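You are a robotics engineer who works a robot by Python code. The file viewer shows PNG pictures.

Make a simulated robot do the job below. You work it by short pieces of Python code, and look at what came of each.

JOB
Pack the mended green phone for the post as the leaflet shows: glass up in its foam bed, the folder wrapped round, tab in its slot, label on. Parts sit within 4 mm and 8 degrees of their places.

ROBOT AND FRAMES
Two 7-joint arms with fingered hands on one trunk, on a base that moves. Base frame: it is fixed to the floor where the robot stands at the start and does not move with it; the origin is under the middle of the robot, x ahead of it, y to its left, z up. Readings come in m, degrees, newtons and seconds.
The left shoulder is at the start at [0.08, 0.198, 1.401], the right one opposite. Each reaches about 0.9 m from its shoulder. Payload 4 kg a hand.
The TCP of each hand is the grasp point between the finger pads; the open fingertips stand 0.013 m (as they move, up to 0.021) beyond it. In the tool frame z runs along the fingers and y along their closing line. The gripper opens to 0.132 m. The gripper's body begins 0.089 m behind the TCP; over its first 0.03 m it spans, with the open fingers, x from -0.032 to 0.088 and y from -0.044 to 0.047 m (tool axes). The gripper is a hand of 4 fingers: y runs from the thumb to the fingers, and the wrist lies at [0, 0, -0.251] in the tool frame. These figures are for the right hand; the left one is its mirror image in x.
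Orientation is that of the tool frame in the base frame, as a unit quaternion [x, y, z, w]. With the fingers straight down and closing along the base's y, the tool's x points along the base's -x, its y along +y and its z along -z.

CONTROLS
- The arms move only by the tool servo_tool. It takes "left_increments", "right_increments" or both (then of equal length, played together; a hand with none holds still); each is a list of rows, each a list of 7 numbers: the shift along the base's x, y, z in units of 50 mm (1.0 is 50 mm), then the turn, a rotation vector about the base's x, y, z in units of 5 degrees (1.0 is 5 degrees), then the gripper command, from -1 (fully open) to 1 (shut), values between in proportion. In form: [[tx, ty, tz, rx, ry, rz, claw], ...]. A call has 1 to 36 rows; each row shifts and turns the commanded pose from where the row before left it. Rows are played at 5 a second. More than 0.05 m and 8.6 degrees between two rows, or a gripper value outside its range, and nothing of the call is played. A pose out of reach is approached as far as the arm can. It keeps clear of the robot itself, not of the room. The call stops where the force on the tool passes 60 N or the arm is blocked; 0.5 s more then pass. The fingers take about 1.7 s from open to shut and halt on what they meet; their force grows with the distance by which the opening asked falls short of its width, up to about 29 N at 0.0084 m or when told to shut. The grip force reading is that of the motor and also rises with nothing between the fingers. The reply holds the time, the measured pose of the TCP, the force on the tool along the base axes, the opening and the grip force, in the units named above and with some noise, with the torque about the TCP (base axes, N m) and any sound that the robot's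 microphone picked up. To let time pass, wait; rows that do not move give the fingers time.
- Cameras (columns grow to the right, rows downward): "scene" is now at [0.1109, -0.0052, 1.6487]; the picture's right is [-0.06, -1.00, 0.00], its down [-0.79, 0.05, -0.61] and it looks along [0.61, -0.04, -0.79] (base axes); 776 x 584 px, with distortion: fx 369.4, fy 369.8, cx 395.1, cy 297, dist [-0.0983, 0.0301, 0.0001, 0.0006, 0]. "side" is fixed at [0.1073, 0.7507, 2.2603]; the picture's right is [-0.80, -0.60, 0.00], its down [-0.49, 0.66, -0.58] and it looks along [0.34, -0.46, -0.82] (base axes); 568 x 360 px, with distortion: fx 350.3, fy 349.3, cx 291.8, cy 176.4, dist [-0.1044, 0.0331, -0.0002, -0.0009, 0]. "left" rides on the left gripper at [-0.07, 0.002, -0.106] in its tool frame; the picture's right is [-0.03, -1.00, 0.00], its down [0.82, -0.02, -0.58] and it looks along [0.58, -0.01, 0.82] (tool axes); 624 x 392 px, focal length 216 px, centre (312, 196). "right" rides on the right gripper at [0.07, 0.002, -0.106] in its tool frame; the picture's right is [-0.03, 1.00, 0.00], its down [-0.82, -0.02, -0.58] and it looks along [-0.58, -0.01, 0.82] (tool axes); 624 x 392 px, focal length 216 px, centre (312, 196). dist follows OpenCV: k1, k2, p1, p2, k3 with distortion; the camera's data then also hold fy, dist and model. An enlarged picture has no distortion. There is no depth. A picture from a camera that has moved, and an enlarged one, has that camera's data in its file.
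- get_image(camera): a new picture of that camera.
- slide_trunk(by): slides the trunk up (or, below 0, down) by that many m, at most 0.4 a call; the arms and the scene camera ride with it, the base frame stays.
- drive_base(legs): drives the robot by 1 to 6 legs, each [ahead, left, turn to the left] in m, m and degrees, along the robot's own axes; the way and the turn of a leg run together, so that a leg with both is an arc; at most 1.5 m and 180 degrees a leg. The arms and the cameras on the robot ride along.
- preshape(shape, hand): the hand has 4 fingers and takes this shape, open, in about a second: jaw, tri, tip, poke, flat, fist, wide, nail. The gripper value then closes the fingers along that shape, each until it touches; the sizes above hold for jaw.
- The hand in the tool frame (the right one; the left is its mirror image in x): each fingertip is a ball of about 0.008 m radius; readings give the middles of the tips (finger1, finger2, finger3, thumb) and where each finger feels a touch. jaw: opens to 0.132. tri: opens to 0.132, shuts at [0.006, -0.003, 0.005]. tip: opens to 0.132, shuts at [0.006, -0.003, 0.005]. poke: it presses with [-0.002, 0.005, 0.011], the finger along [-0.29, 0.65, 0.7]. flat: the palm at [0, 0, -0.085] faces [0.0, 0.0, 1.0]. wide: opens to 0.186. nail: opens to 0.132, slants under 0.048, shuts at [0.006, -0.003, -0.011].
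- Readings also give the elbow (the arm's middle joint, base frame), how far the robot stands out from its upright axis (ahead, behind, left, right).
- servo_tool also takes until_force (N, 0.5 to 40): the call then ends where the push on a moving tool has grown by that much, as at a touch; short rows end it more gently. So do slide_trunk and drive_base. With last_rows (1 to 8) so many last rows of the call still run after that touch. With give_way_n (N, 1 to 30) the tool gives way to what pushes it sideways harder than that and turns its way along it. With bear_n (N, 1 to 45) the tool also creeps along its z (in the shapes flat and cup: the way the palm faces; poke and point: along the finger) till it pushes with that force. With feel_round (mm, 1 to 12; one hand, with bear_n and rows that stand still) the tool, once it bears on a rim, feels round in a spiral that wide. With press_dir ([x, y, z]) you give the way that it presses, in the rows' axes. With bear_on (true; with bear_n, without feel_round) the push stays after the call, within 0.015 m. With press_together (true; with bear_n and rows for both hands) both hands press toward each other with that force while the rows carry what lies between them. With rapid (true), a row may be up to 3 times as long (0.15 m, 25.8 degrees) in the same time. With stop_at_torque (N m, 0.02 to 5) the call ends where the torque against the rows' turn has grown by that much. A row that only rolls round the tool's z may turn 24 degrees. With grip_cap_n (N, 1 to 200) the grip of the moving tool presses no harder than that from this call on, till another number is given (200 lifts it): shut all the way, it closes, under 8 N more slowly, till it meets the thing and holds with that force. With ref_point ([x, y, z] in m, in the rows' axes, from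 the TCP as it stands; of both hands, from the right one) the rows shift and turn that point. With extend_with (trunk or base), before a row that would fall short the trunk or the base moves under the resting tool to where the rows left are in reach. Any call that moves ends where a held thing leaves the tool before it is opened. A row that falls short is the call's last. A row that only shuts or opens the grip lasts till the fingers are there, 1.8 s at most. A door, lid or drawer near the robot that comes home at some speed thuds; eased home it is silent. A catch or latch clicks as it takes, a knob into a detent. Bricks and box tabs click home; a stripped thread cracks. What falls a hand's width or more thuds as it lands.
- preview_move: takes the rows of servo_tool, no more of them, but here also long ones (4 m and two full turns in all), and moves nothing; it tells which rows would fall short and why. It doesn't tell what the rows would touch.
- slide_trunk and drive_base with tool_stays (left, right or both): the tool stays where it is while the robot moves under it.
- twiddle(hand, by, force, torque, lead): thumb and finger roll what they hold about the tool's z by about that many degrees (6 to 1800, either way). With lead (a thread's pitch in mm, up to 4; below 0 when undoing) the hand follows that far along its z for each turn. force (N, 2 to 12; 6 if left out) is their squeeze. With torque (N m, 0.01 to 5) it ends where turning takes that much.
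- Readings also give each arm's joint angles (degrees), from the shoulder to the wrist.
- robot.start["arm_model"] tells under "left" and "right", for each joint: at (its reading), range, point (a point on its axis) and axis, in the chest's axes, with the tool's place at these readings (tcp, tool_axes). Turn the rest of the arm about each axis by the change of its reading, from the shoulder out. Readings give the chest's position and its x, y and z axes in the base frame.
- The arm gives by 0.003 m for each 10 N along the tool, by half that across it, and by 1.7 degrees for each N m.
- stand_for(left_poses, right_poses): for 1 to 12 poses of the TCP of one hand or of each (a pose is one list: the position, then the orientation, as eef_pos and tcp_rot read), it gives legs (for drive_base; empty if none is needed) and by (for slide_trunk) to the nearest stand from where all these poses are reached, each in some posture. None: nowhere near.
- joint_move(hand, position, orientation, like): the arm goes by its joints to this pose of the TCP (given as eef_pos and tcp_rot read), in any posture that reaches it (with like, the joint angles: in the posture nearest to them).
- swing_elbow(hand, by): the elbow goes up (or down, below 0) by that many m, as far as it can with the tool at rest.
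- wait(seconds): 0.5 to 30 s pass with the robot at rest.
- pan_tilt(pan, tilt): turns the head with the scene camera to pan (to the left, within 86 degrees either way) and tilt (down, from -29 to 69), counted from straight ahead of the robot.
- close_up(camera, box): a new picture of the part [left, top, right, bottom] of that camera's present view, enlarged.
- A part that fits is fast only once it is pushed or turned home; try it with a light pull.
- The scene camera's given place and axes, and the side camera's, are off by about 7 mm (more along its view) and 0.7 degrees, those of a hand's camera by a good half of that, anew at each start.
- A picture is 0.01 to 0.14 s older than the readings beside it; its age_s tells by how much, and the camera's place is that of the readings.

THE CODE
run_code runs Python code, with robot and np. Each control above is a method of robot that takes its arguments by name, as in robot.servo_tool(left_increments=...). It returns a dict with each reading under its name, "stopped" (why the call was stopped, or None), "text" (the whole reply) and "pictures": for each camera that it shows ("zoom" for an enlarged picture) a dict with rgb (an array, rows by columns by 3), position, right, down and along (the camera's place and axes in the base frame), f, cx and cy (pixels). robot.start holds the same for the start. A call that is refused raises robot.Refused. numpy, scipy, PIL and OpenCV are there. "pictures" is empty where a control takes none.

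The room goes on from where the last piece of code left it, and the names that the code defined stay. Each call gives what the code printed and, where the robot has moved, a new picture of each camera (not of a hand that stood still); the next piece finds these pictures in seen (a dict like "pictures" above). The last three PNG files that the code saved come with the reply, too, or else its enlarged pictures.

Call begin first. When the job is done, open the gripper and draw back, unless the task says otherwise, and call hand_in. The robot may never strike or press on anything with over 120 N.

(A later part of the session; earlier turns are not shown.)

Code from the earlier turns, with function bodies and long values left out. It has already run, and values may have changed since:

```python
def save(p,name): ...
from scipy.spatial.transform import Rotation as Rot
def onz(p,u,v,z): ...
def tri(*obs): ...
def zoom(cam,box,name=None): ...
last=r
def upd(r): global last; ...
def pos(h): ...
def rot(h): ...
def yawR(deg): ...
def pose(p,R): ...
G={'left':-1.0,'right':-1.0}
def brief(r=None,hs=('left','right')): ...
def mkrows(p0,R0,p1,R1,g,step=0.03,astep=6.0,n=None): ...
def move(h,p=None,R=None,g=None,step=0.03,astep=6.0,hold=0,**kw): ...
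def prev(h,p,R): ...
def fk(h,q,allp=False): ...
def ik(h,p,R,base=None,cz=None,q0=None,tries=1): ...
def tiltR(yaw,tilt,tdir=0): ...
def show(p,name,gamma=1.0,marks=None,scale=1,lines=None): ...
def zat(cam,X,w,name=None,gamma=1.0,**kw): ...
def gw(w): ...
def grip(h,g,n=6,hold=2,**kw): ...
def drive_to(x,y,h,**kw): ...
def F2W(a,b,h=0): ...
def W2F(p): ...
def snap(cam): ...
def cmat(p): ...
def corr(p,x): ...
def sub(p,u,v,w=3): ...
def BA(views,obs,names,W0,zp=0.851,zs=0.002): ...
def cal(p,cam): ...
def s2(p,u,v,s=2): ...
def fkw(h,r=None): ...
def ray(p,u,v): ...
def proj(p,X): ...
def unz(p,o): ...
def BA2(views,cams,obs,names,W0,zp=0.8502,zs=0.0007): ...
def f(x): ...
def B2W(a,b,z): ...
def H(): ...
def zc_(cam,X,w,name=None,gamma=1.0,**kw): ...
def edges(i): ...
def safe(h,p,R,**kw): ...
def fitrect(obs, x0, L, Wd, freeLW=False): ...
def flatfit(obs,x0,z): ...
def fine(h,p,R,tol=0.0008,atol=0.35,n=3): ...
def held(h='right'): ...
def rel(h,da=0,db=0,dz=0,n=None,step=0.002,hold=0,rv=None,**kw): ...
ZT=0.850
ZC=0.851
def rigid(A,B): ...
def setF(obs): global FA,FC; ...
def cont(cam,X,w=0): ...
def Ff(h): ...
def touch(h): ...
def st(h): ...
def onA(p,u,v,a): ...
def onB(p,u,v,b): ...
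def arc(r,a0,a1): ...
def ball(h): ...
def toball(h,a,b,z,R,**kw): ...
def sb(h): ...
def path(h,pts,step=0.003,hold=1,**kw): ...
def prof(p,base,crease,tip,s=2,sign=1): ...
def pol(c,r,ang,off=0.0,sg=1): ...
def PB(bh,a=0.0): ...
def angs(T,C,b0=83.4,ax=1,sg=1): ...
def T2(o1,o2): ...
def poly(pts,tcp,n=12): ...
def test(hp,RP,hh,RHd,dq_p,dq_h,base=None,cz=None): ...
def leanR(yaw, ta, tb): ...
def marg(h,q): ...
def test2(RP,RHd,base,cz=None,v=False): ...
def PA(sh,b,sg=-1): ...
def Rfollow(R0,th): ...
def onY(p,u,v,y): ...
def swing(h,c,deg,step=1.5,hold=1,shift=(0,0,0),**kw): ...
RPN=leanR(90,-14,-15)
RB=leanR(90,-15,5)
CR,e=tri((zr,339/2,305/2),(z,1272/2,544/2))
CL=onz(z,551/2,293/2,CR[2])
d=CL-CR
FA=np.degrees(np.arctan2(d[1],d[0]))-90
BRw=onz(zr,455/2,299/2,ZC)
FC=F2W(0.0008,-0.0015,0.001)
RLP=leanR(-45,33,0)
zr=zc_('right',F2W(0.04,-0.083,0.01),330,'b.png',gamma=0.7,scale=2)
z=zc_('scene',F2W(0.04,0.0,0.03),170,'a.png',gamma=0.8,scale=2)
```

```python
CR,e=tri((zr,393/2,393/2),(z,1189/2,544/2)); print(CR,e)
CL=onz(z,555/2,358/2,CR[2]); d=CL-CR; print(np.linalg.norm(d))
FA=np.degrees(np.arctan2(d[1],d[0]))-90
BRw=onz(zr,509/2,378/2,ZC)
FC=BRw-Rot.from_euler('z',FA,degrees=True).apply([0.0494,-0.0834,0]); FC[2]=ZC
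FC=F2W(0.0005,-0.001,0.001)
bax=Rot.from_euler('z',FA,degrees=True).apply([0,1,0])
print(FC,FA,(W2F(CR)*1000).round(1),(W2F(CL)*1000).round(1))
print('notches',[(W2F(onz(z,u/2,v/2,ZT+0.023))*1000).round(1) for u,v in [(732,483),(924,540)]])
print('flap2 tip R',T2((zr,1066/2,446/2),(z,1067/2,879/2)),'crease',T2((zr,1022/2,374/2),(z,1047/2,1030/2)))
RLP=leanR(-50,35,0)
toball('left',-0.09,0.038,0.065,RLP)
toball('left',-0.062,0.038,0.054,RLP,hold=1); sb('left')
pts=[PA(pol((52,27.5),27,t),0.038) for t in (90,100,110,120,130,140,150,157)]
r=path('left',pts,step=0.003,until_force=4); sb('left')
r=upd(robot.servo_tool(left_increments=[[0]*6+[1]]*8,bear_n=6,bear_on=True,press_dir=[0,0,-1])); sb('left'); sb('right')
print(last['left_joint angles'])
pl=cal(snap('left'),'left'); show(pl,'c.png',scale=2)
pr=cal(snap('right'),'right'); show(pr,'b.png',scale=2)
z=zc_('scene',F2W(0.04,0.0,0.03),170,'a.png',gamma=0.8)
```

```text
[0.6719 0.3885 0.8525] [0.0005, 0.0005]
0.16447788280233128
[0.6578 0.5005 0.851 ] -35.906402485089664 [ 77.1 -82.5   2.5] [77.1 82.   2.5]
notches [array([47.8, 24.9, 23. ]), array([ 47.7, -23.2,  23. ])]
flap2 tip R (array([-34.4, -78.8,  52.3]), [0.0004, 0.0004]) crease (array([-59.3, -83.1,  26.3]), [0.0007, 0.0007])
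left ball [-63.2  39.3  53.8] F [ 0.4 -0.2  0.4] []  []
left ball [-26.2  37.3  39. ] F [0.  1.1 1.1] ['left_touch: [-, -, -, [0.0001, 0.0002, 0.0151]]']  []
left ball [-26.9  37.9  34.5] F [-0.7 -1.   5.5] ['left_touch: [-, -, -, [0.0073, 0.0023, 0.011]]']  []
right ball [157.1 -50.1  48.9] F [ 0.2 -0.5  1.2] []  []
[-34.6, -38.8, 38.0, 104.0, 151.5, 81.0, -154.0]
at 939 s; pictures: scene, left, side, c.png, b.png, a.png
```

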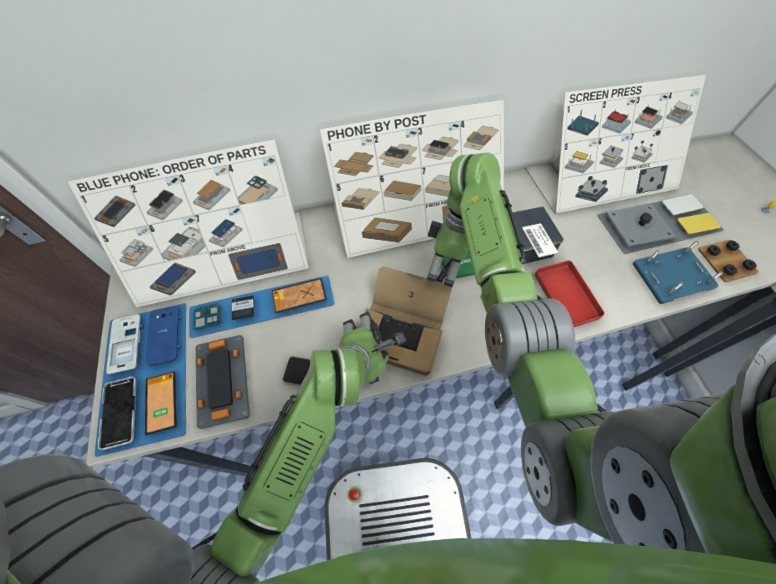

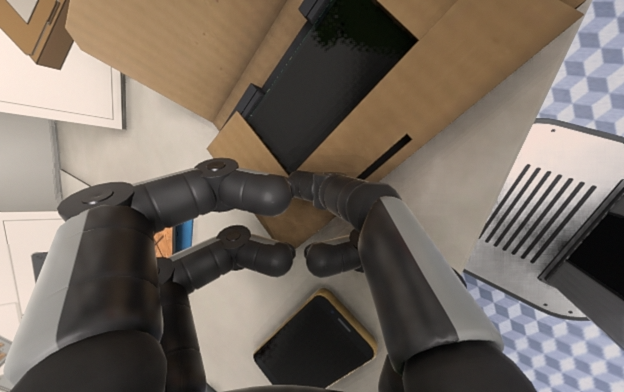

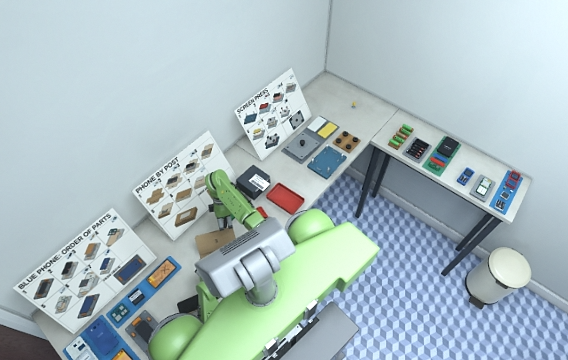

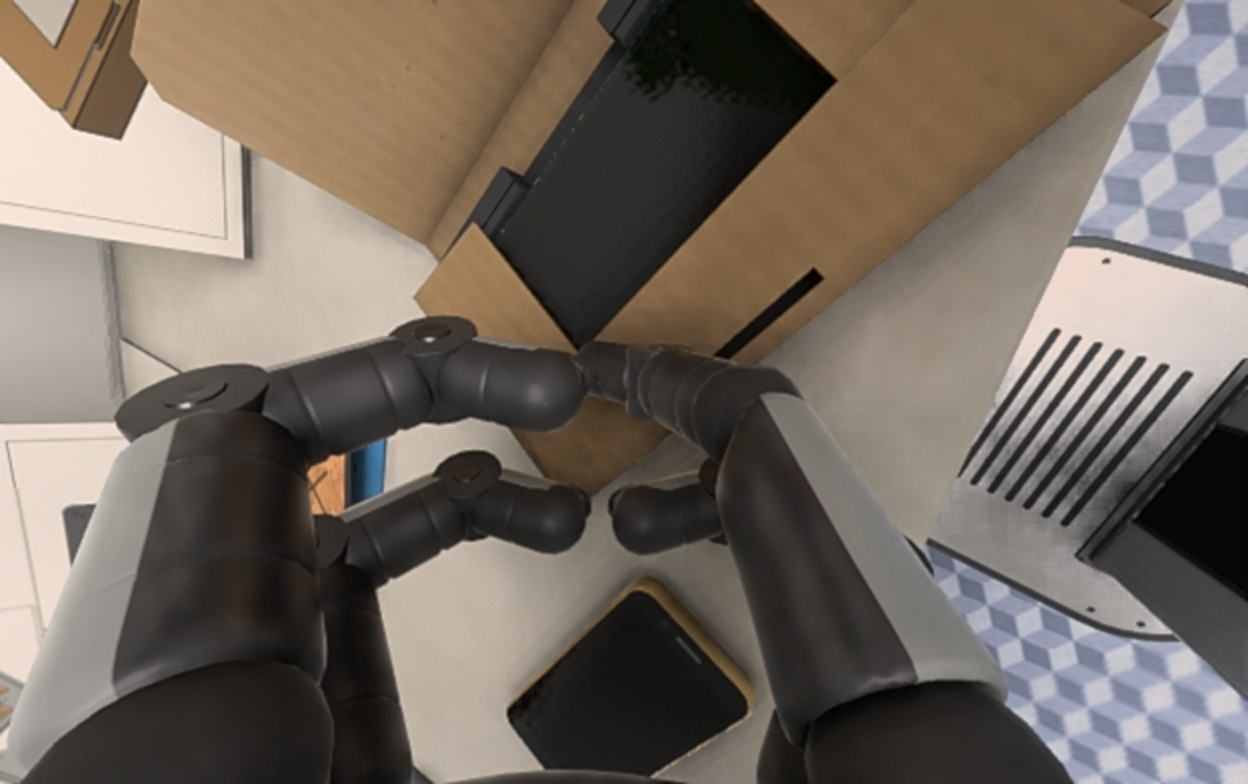

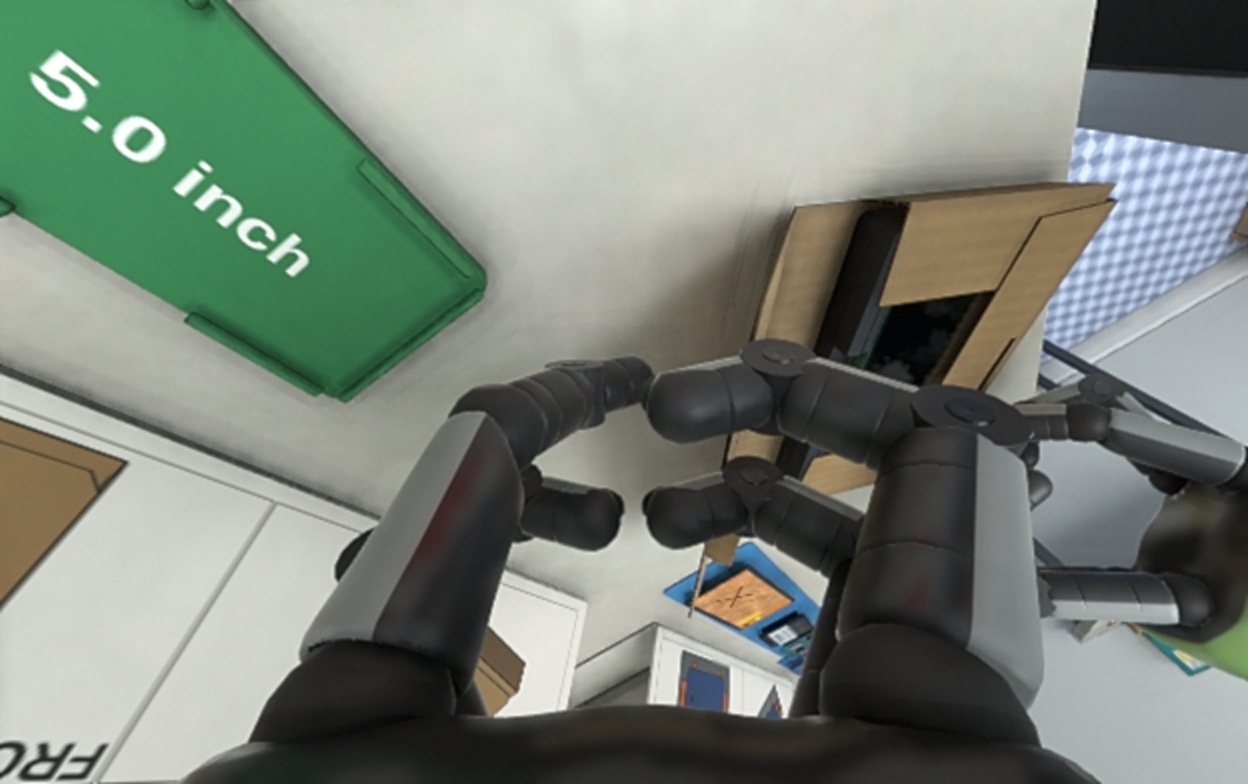

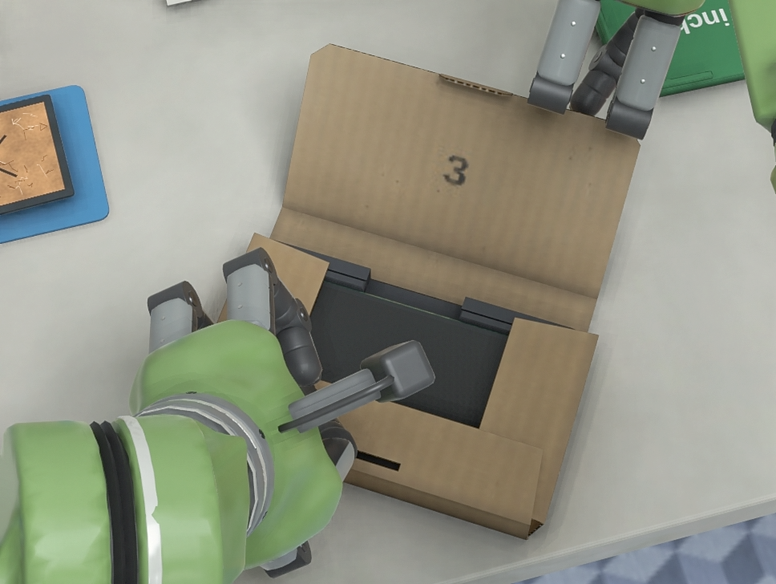

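```python
def lidpt(w,A,r=76.0,off=9.0):
    c=(49.4+29.8*np.cos(np.radians(w)),1+29.8*np.sin(np.radians(w))); return pol(c,r,A,off)
RB=leanR(90,-15,0)
toball('right',0.150,-0.018,0.050,RB,step=0.008); sb('right')
pts=[PA(lidpt(w,A),-0.018,1) for w,A in [(3,50),(8,68),(18,82),(32,96)]]
r=path('right',pts,step=0.005,until_force=3); sb('right')
RB2=leanR(90,-25,0)
a_,h_=lidpt(47,110); toball('right',a_,-0.018,h_,RB2,step=0.005,astep=2,until_force=3); sb('right')
r=path('right',[PA(lidpt(60,124),-0.018,1)],step=0.004,until_force=3); sb('right'); sb('left')
pl=cal(snap('left'),'left'); show(pl,'c.png',scale=2)
pr=cal(snap('right'),'right'); show(pr,'b.png',scale=2)
z=zc_('scene',F2W(0.01,0.0,0.04),170,'a.png',gamma=0.8)
```

```text
right ball [150.7 -18.   49. ] F [-0.   1.2  0.2] []  []
right ball [ 76.5 -18.1  92.5] F [-0.1 -0.5 -0.8] ['right_touch: [-, -, -, [0.0001, 0.0075, 0.0076]]']  []
right ball [ 50.4 -18.4  97.6] F [1.6 0.8 0.2] ['right_touch: [-, -, -, [0.0008, 0.0025, 0.0147]]']  []
right ball [ 30.7 -17.6  94. ] F [-0.  -0.1 -0.7] []  []
left ball [-26.8  36.4  35.1] F [-1.7 -1.   4.5] ['left_touch: [-, -, -, [0.0079, 0.0011, 0.0116]]']  []
at 949 s; pictures: scene, right, side, c.png, b.png, a.png
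```

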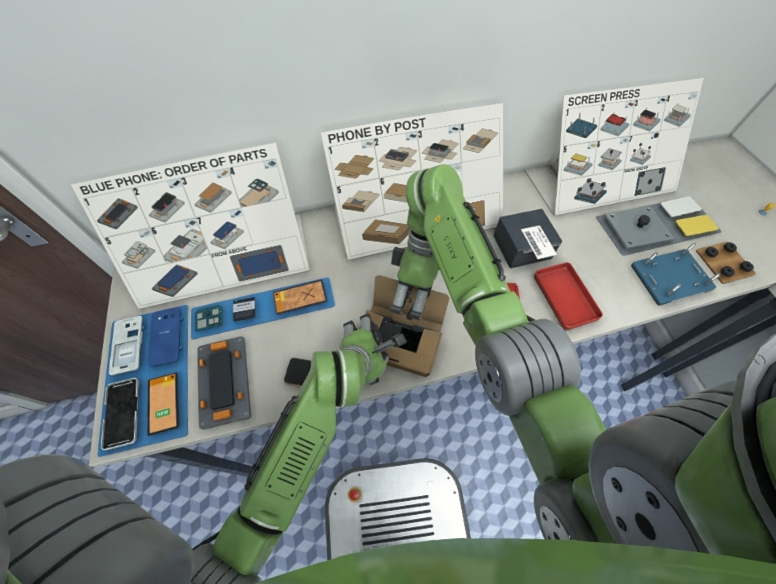

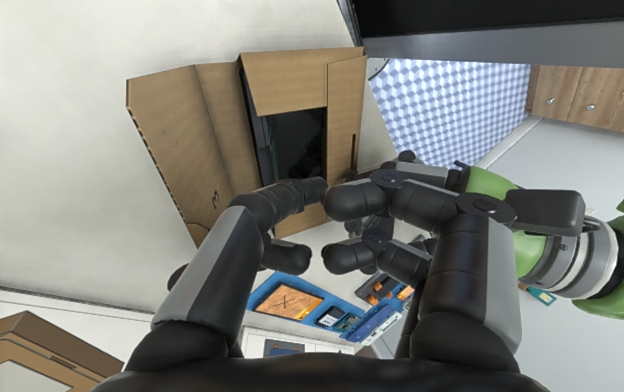

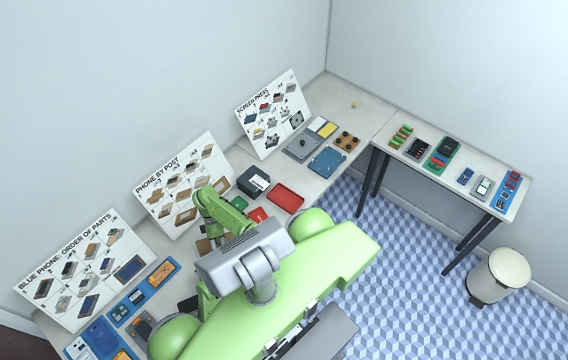

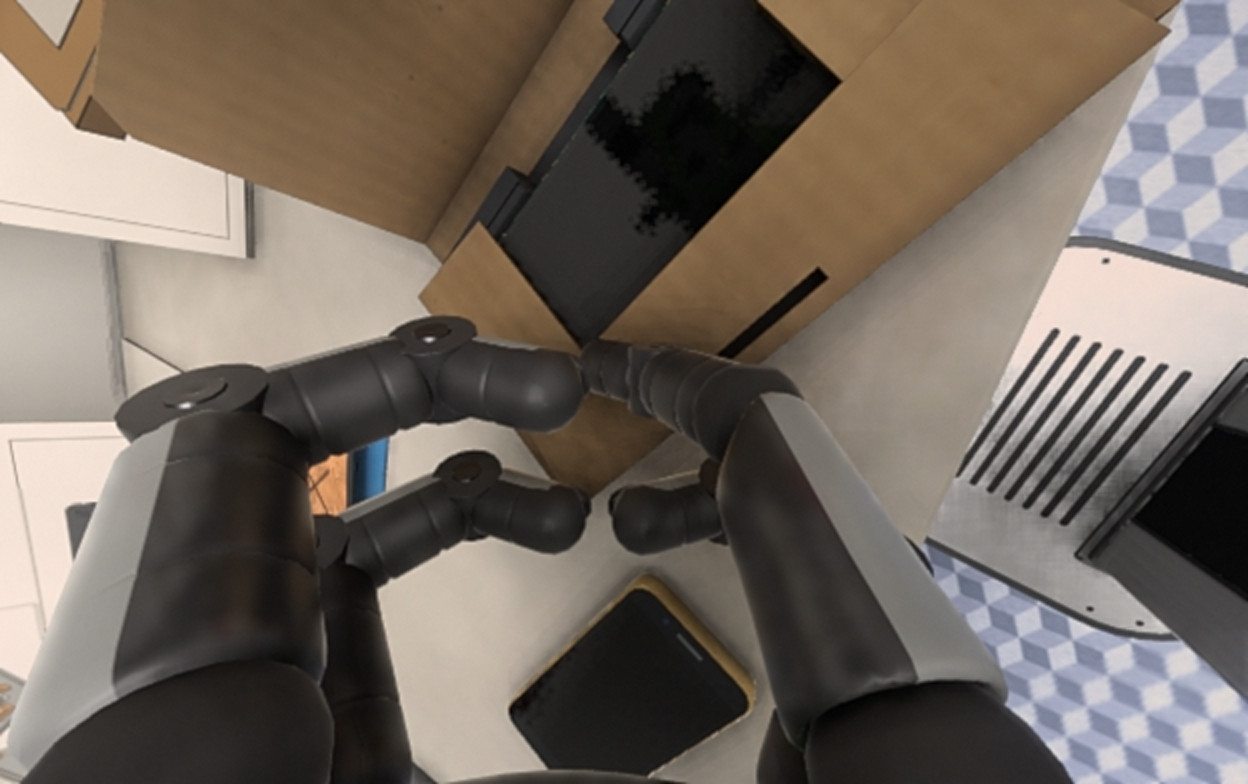

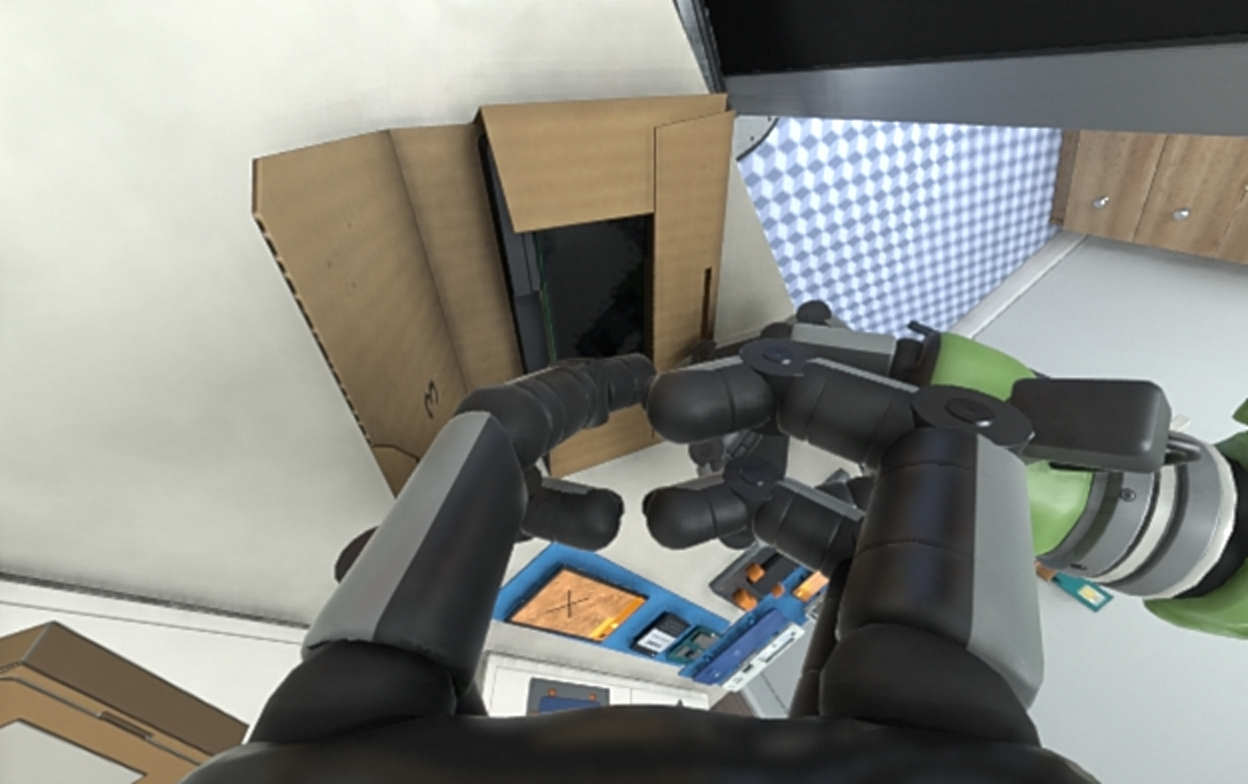

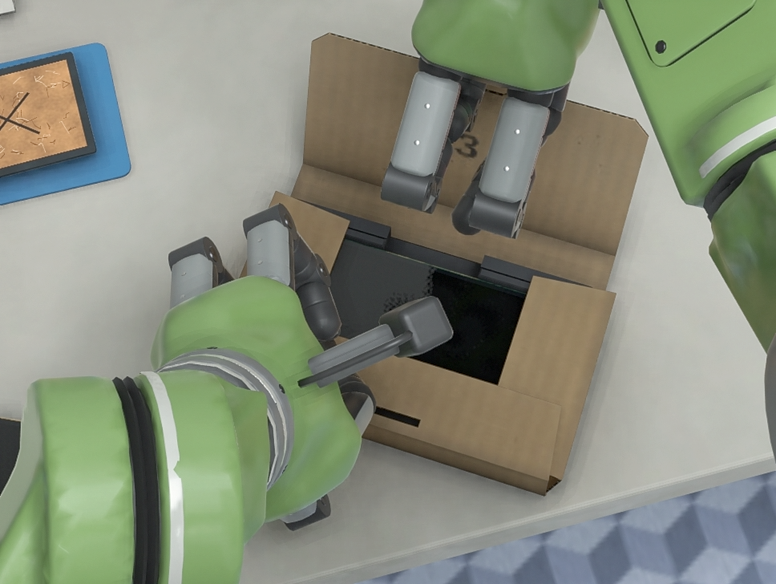

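```python
E=onB(pr,254/2,212/2,-0.0753)*1000; C=onB(pr,388/2,130/2,-0.0832)*1000; print(E,C)
print('lidR',T2((pr,254/2,212/2),(z,636,119)),'crease',T2((pr,388/2,130/2),(z,615,258)))
for la,lb in [(-45,0),(-45,15),(-42,25),(-50,20)]:
    R_=leanR(90,la,lb); o=[]
    for P in [(0.105,-0.02,0.03),(0.09,-0.02,0.015),(0.058,-0.02,0.024)]:
        e,q,pts=ik('right',F2W(*P),R_); o.append((e,marg('right',q)))
    P=F2W(0.09,-0.02,0.015)
    ext=[(W2F(P+R_.apply(x))*1000).round() for x in ([0.028,-0.068,-0.075],[-0.028,-0.068,-0.075],[0.028,0.068,-0.075],[-0.028,0.068,-0.075],[0.088,0,-0.111],[0,0,-0.256])]
    print(la,lb,o,q,'\n   ',ext,(P+R_.apply([0,0,-0.256])).round(3))
```

```text
[103.6378 -75.3     86.2197] [ 75.9278 -83.2     -3.674 ]
lidR (array([101.6, -76.7,  94.1]), [0.0002, 0.0002]) crease (array([ 75.9, -83.9,   2. ]), [0.0004, 0.0004])
-45 0 [(np.float64(0.0401), np.float64(14.0)), (np.float64(0.0234), np.float64(14.0)), (np.float64(0.0), np.float64(10.0))] [ -4.  34.  27.  12. 143. 146. -28.] 
    [array([191., -48.,  20.]), array([191.,   8.,  20.]), array([ 95., -48., 116.]), array([ 95.,   8., 116.]), array([ 168., -108.,   93.]), array([271., -20., 196.])] [0.866 0.325 1.046]
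-45 15 [(np.float64(0.0), np.float64(9.0)), (np.float64(0.0), np.float64(8.0)), (np.float64(0.0), np.float64(11.0))] [  1.  23.  38.  14. 153. 143. -30.] 
    [array([189., -56.,  15.]), array([193.,  -1.,  25.]), array([ 91., -67., 109.]), array([ 96., -12., 120.]), array([ 160., -127.,   76.]), array([268., -68., 193.])] [0.835 0.289 1.043]
-42 25 [(np.float64(0.0), np.float64(2.0)), (np.float64(0.0), np.float64(1.0)), (np.float64(0.0), np.float64(2.0))] [  4.  11.  49.  18. 162. 138. -28.] 
    [array([186., -63.,  16.]), array([193., -10.,  34.]), array([ 82., -79., 101.]), array([ 89., -27., 120.]), array([ 149., -139.,   64.]), array([ 252., -104.,  195.])] [0.801 0.269 1.045]
-50 20 [(np.float64(0.0287), np.float64(4.0)), (np.float64(0.0129), np.float64(3.0)), (np.float64(0.0), np.float64(8.0))] [  2.  30.  29.  13. 156. 144. -33.] 
    [array([188., -57.,   5.]), array([194.,  -3.,  18.]), array([ 98., -71., 106.]), array([104., -17., 119.]), array([ 164., -130.,   64.]), array([281., -78., 175.])] [0.839 0.272 1.025]
at 949 s; pictures: none, as the robot has not moved
```

```python
r=path('right',[(0.035,-0.018,0.125),(0.125,-0.01,0.125)],step=0.012)
RB3=leanR(90,-43,10)
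toball('right',0.135,-0.005,0.095,leanR(90,-33,8),step=0.012,astep=4)
r=upd(robot.servo_tool(left_increments=[[0]*6+[1]]*6,bear_n=10,bear_on=True,press_dir=[0,0,-1])); sb('left')
toball('right',0.112,0.0,0.045,RB3,step=0.01,astep=4,until_force=4); sb('right')
r=path('right',[(0.100,0.0,0.019),(0.088,0.0,0.018)],step=0.003,until_force=4); sb('right')
pts=[PA(lidpt(w,A,15,8.3),0.0,1) for w,A in [(10,97),(20,105),(30,114),(40,124)]]
r=path('right',pts,step=0.002,until_force=6); sb('right'); sb('left')
pl=cal(snap('left'),'left'); show(pl,'c.png',scale=2)
pr=cal(snap('right'),'right'); show(pr,'b.png',scale=2)
z=zc_('scene',F2W(0.01,0.0,0.04),170,'a.png',gamma=0.8)
```

```text
left ball [-26.2  36.2  34.7] F [-3.  -1.4 10.7] ['left_touch: [-, -, -, [0.0075, 0.002, 0.0113]]']  []
right ball [112.3  -0.7  44.2] F [-0.   0.9  0.4] []  []
right ball [87.   2.  18.5] F [ 0.2 -0.5 -0.3] []  []
right ball [72.4 -1.  35.9] F [2.2 0.9 0.5] ['right_touch: [-, -, -, [0.0017, 0.0015, 0.0144]]']  []
left ball [-26.2  37.2  35.8] F [-0.  -0.5  7.8] ['left_touch: [-, -, -, [0.007, -0.0001, 0.0122]]']  []
at 964 s; pictures: scene, right, side, c.png, b.png, a.png
```

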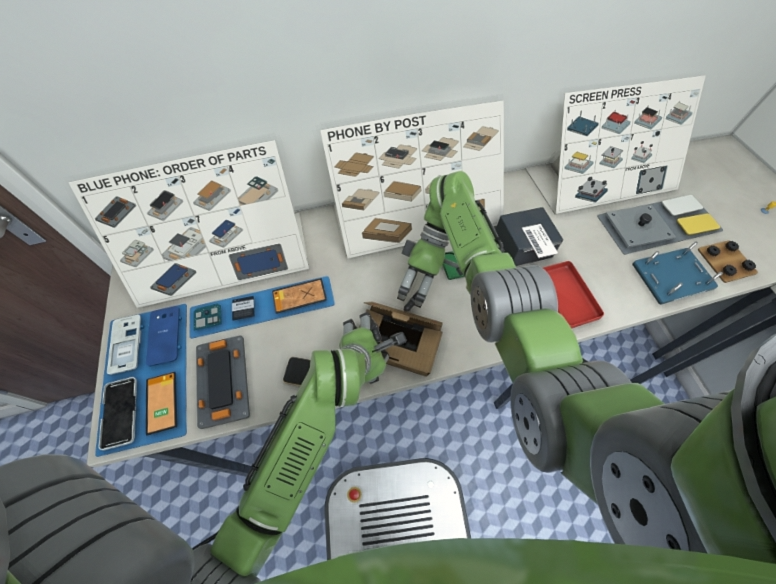

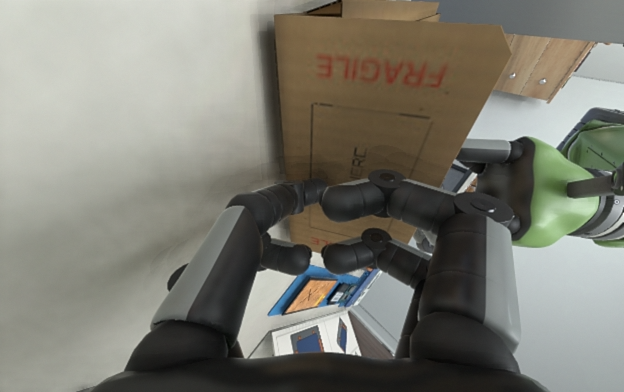

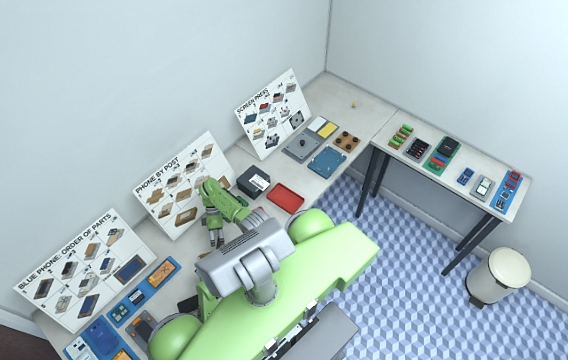

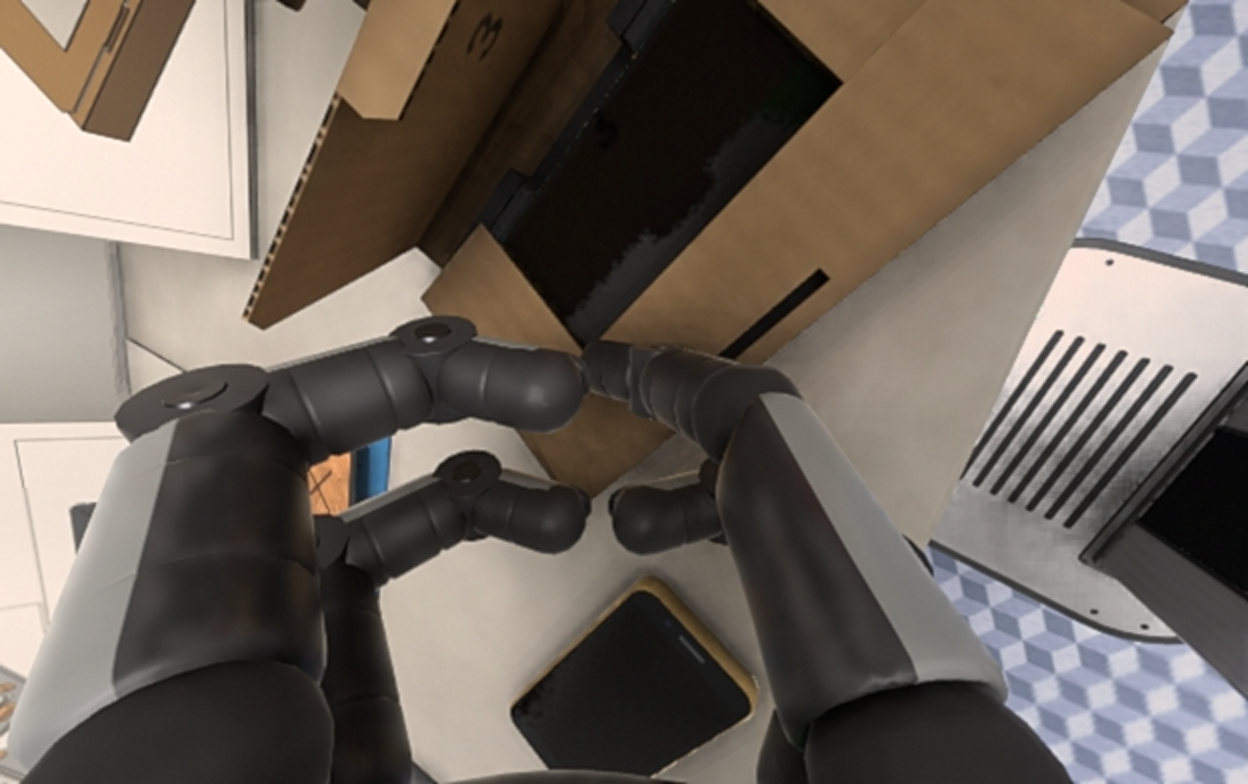

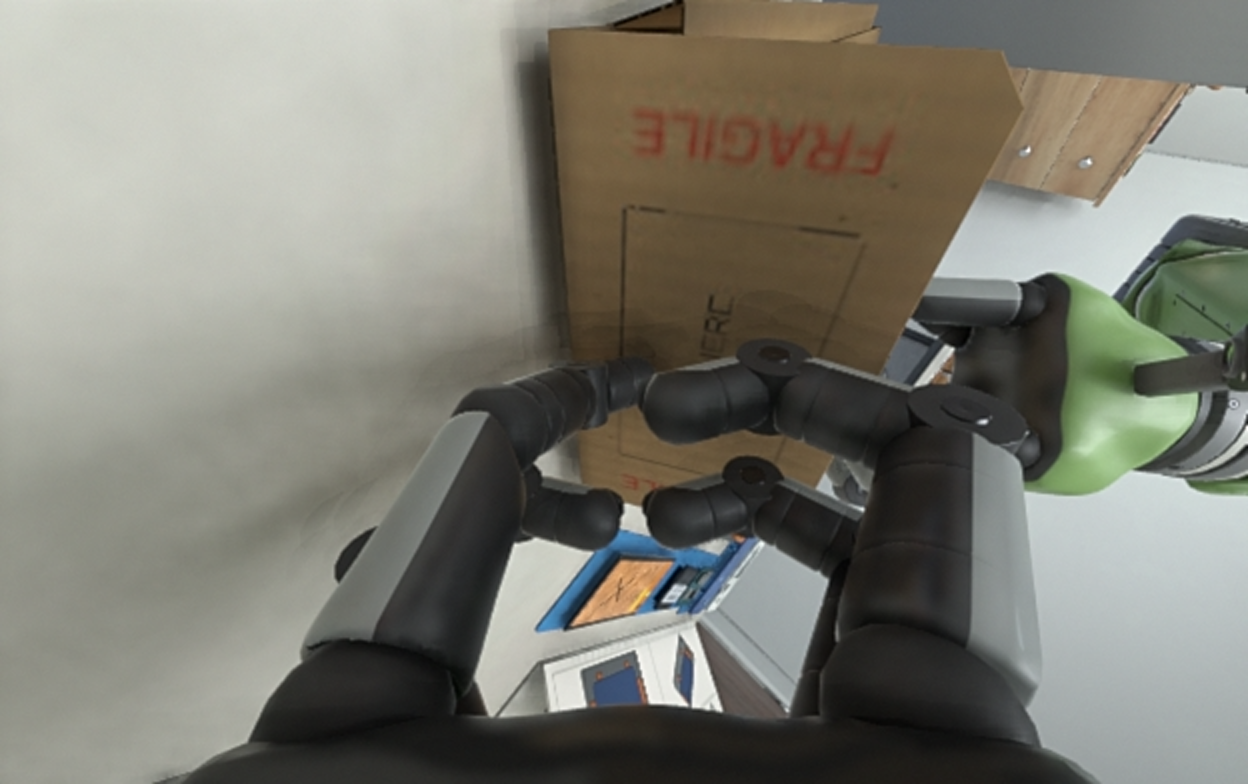

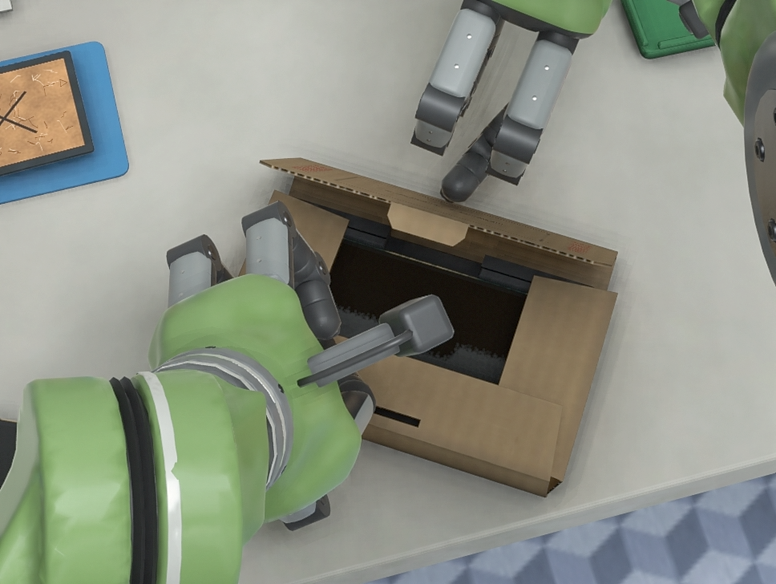

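```python
C,e=T2((pr,549/2,30/2),(z,617,251)); print('crease R',C,e)
C2,e=T2((pl,416/2,247/2),(z,301,158)); print('crease L',C2,e)
E,e=T2((pl,262/2,329/2),(z,259,161)); print('lidL2',E,e)
angs(E,C2,49.4,0,1)
```

```text
crease R [ 74.6 -83.3  11.6] [0.0003, 0.0003]
crease L [74.9 81.3 11.1] [0.0001, 0.0001]
lidL2 [31.5 81.3 83.4] [0.0004, 0.0004]
tip [31.5 81.3 83.4] crease [74.9 81.3 11.1] wall 22 flap 121 bend 99
at 964 s; pictures: none, as the robot has not moved
```

```python
r=path('right',[(0.076,0.0,0.027),(0.0800,0.0,0.019)],step=0.0015,until_force=5); sb('right')
r=path('right',[(0.0775,0.0,0.0185),(0.0745,0.0,0.0185)],step=0.001,until_force=6); sb('right'); sb('left')
pl=cal(snap('left'),'left'); show(pl,'c.png',scale=2)
pr=cal(snap('right'),'right'); show(pr,'b.png',scale=2)
z=zc_('scene',F2W(0.01,0.0,0.04),170,'a.png',gamma=0.8)
```

```text
right ball [79.7 -1.4 21.9] F [ 3.  -0.1  2.6] ['right_touch: [-, -, -, [-0.0001, 0.0001, 0.015]]']  []
right ball [75.4  0.7 17.5] F [ 3.7 -2.2  3.5] ['right_touch: [-, -, -, [0.0021, 0.0007, 0.0161]]']  []
left ball [-25.7  36.4  34.4] F [-2.5  2.9  9.3] ['left_touch: [-, -, -, [0.0078, -0.0005, 0.0117]]']  []
at 969 s; pictures: scene, right, side, c.png, b.png, a.png
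```

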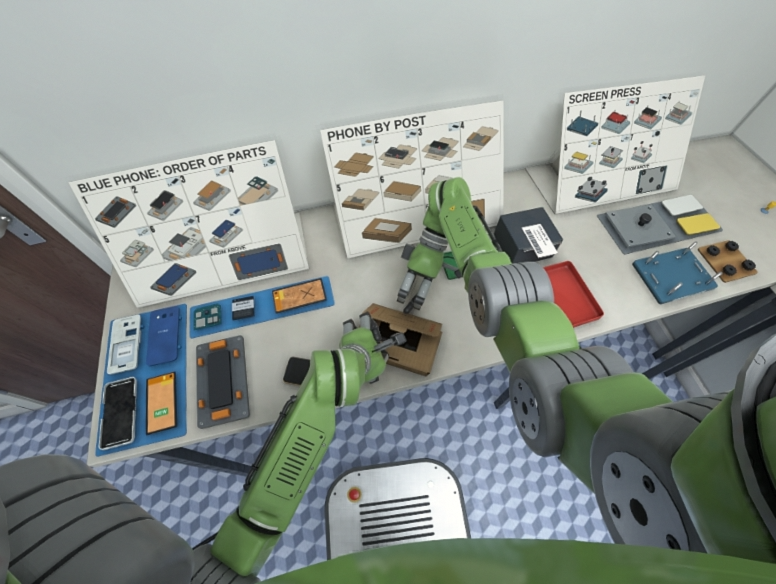

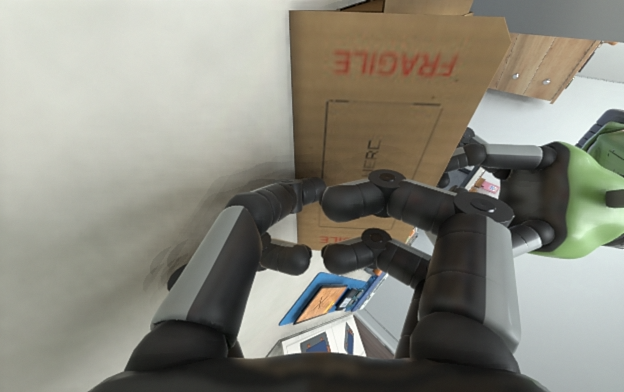

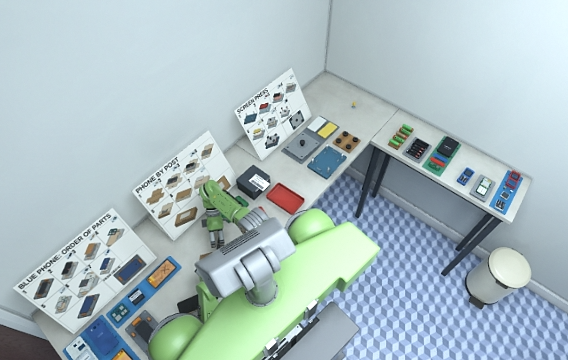

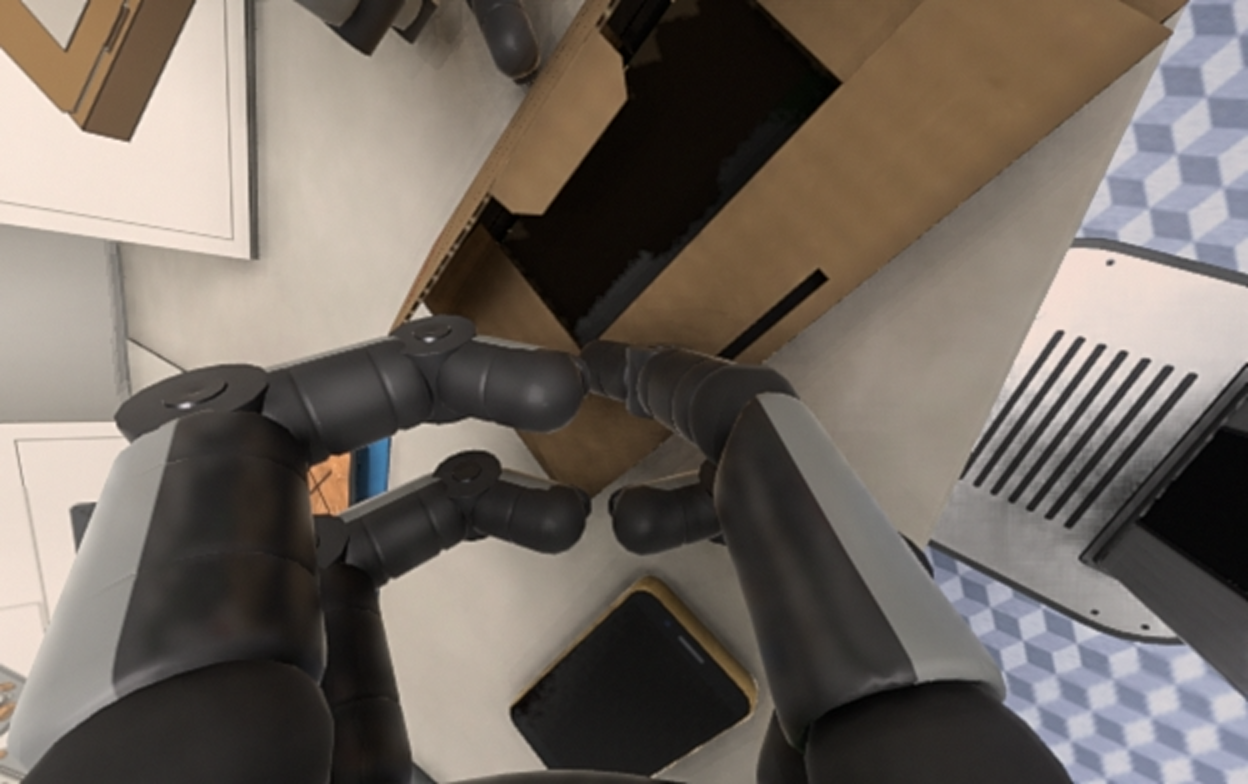

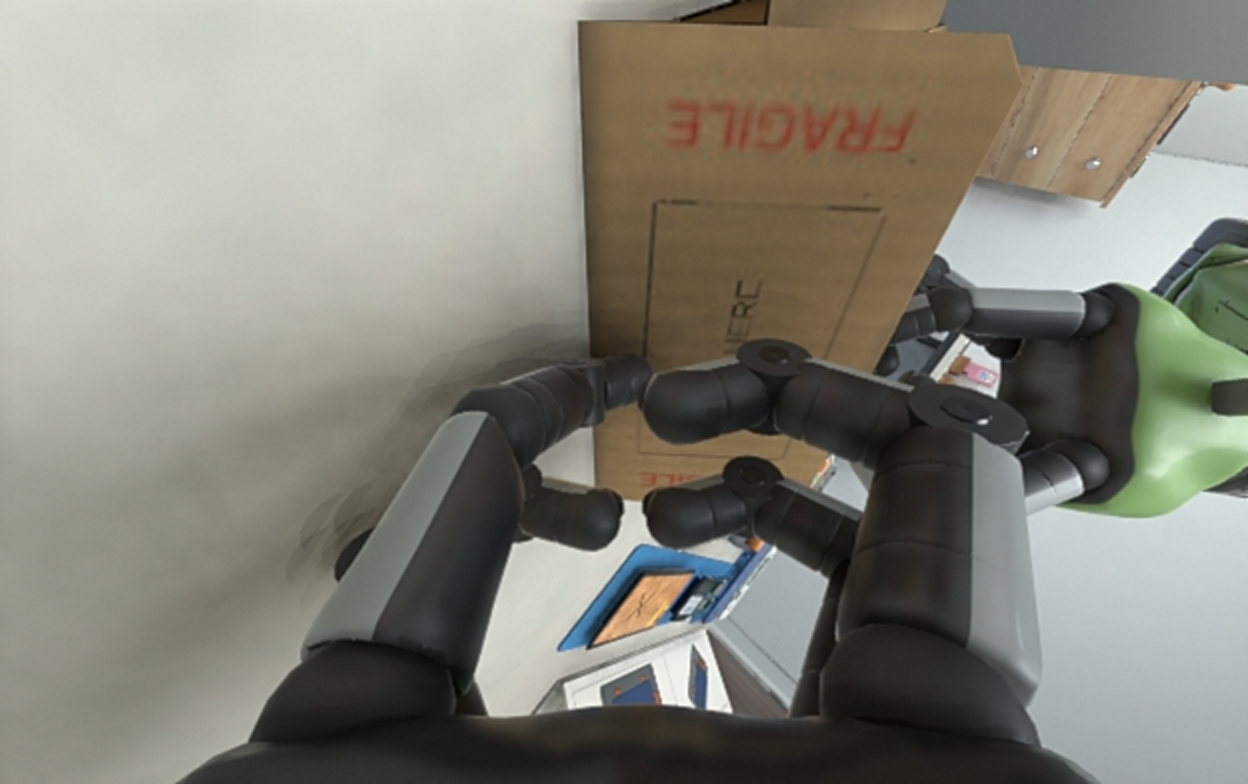

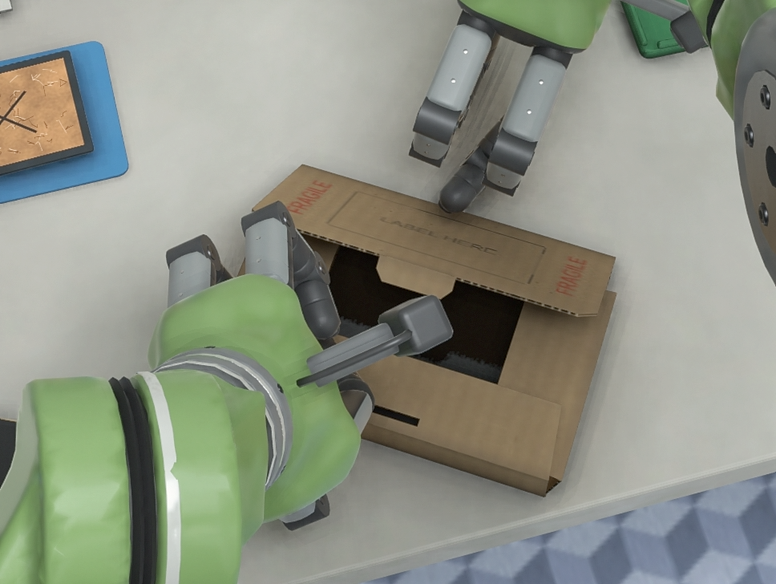

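```python
r=path('right',[(0.095,0.0,0.022),(0.115,0.0,0.035),(0.135,-0.01,0.10)],step=0.004); sb('right')
toball('right',0.13,-0.04,0.15,leanR(90,-15,15))
r=upd(robot.preshape(shape='jaw',hand='right')); G['right']=gw(0.055)
safe('right',F2W(0.085,-0.07,0.145),leanR(90,0,18),hold=2); st('right')
r=rel('left',0,0,0.003,step=0.0015); 
r=path('left',[(-0.026,0.038,0.040)],step=0.0015); sb('left')
r=path('left',[(-0.026,0.058,0.040)],step=0.003); sb('left')
r=upd(robot.servo_tool(left_increments=[[0]*6+[1]]*10,bear_n=10,bear_on=True,press_dir=[0,0,-1])); sb('left')
pl=cal(snap('left'),'left'); show(pl,'c.png',scale=2)
pr=cal(snap('right'),'right'); show(pr,'b.png',scale=2)
z=zc_('scene',F2W(0.02,0.0,0.04),170,'a.png',gamma=0.8)
```

```text
right ball [133.7  -9.1  99.4] F [ 0.7 -0.5  0.3] []  []
right [ 86.3 -70.7 145.5] F [-0.9 -0.3  0.3] w 0.0608 []  []
left ball [-25.5  36.4  38.6] F [0.6 0.8 3.8] ['left_touch: [-, -, -, [0.0079, -0.0031, 0.0129]]']  []
left ball [-28.5  59.6  38.1] F [ 0.2 -1.   0.6] ['left_touch: [-, -, -, [0.0078, 0.0007, 0.0132]]']  []
left ball [-27.5  58.1  33.3] F [-1.1 -1.  11. ] ['left_touch: [-, -, -, [0.0082, 0.0029, 0.0108]]']  []
at 986 s; pictures: scene, right, left, side, c.png, b.png, a.png
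```

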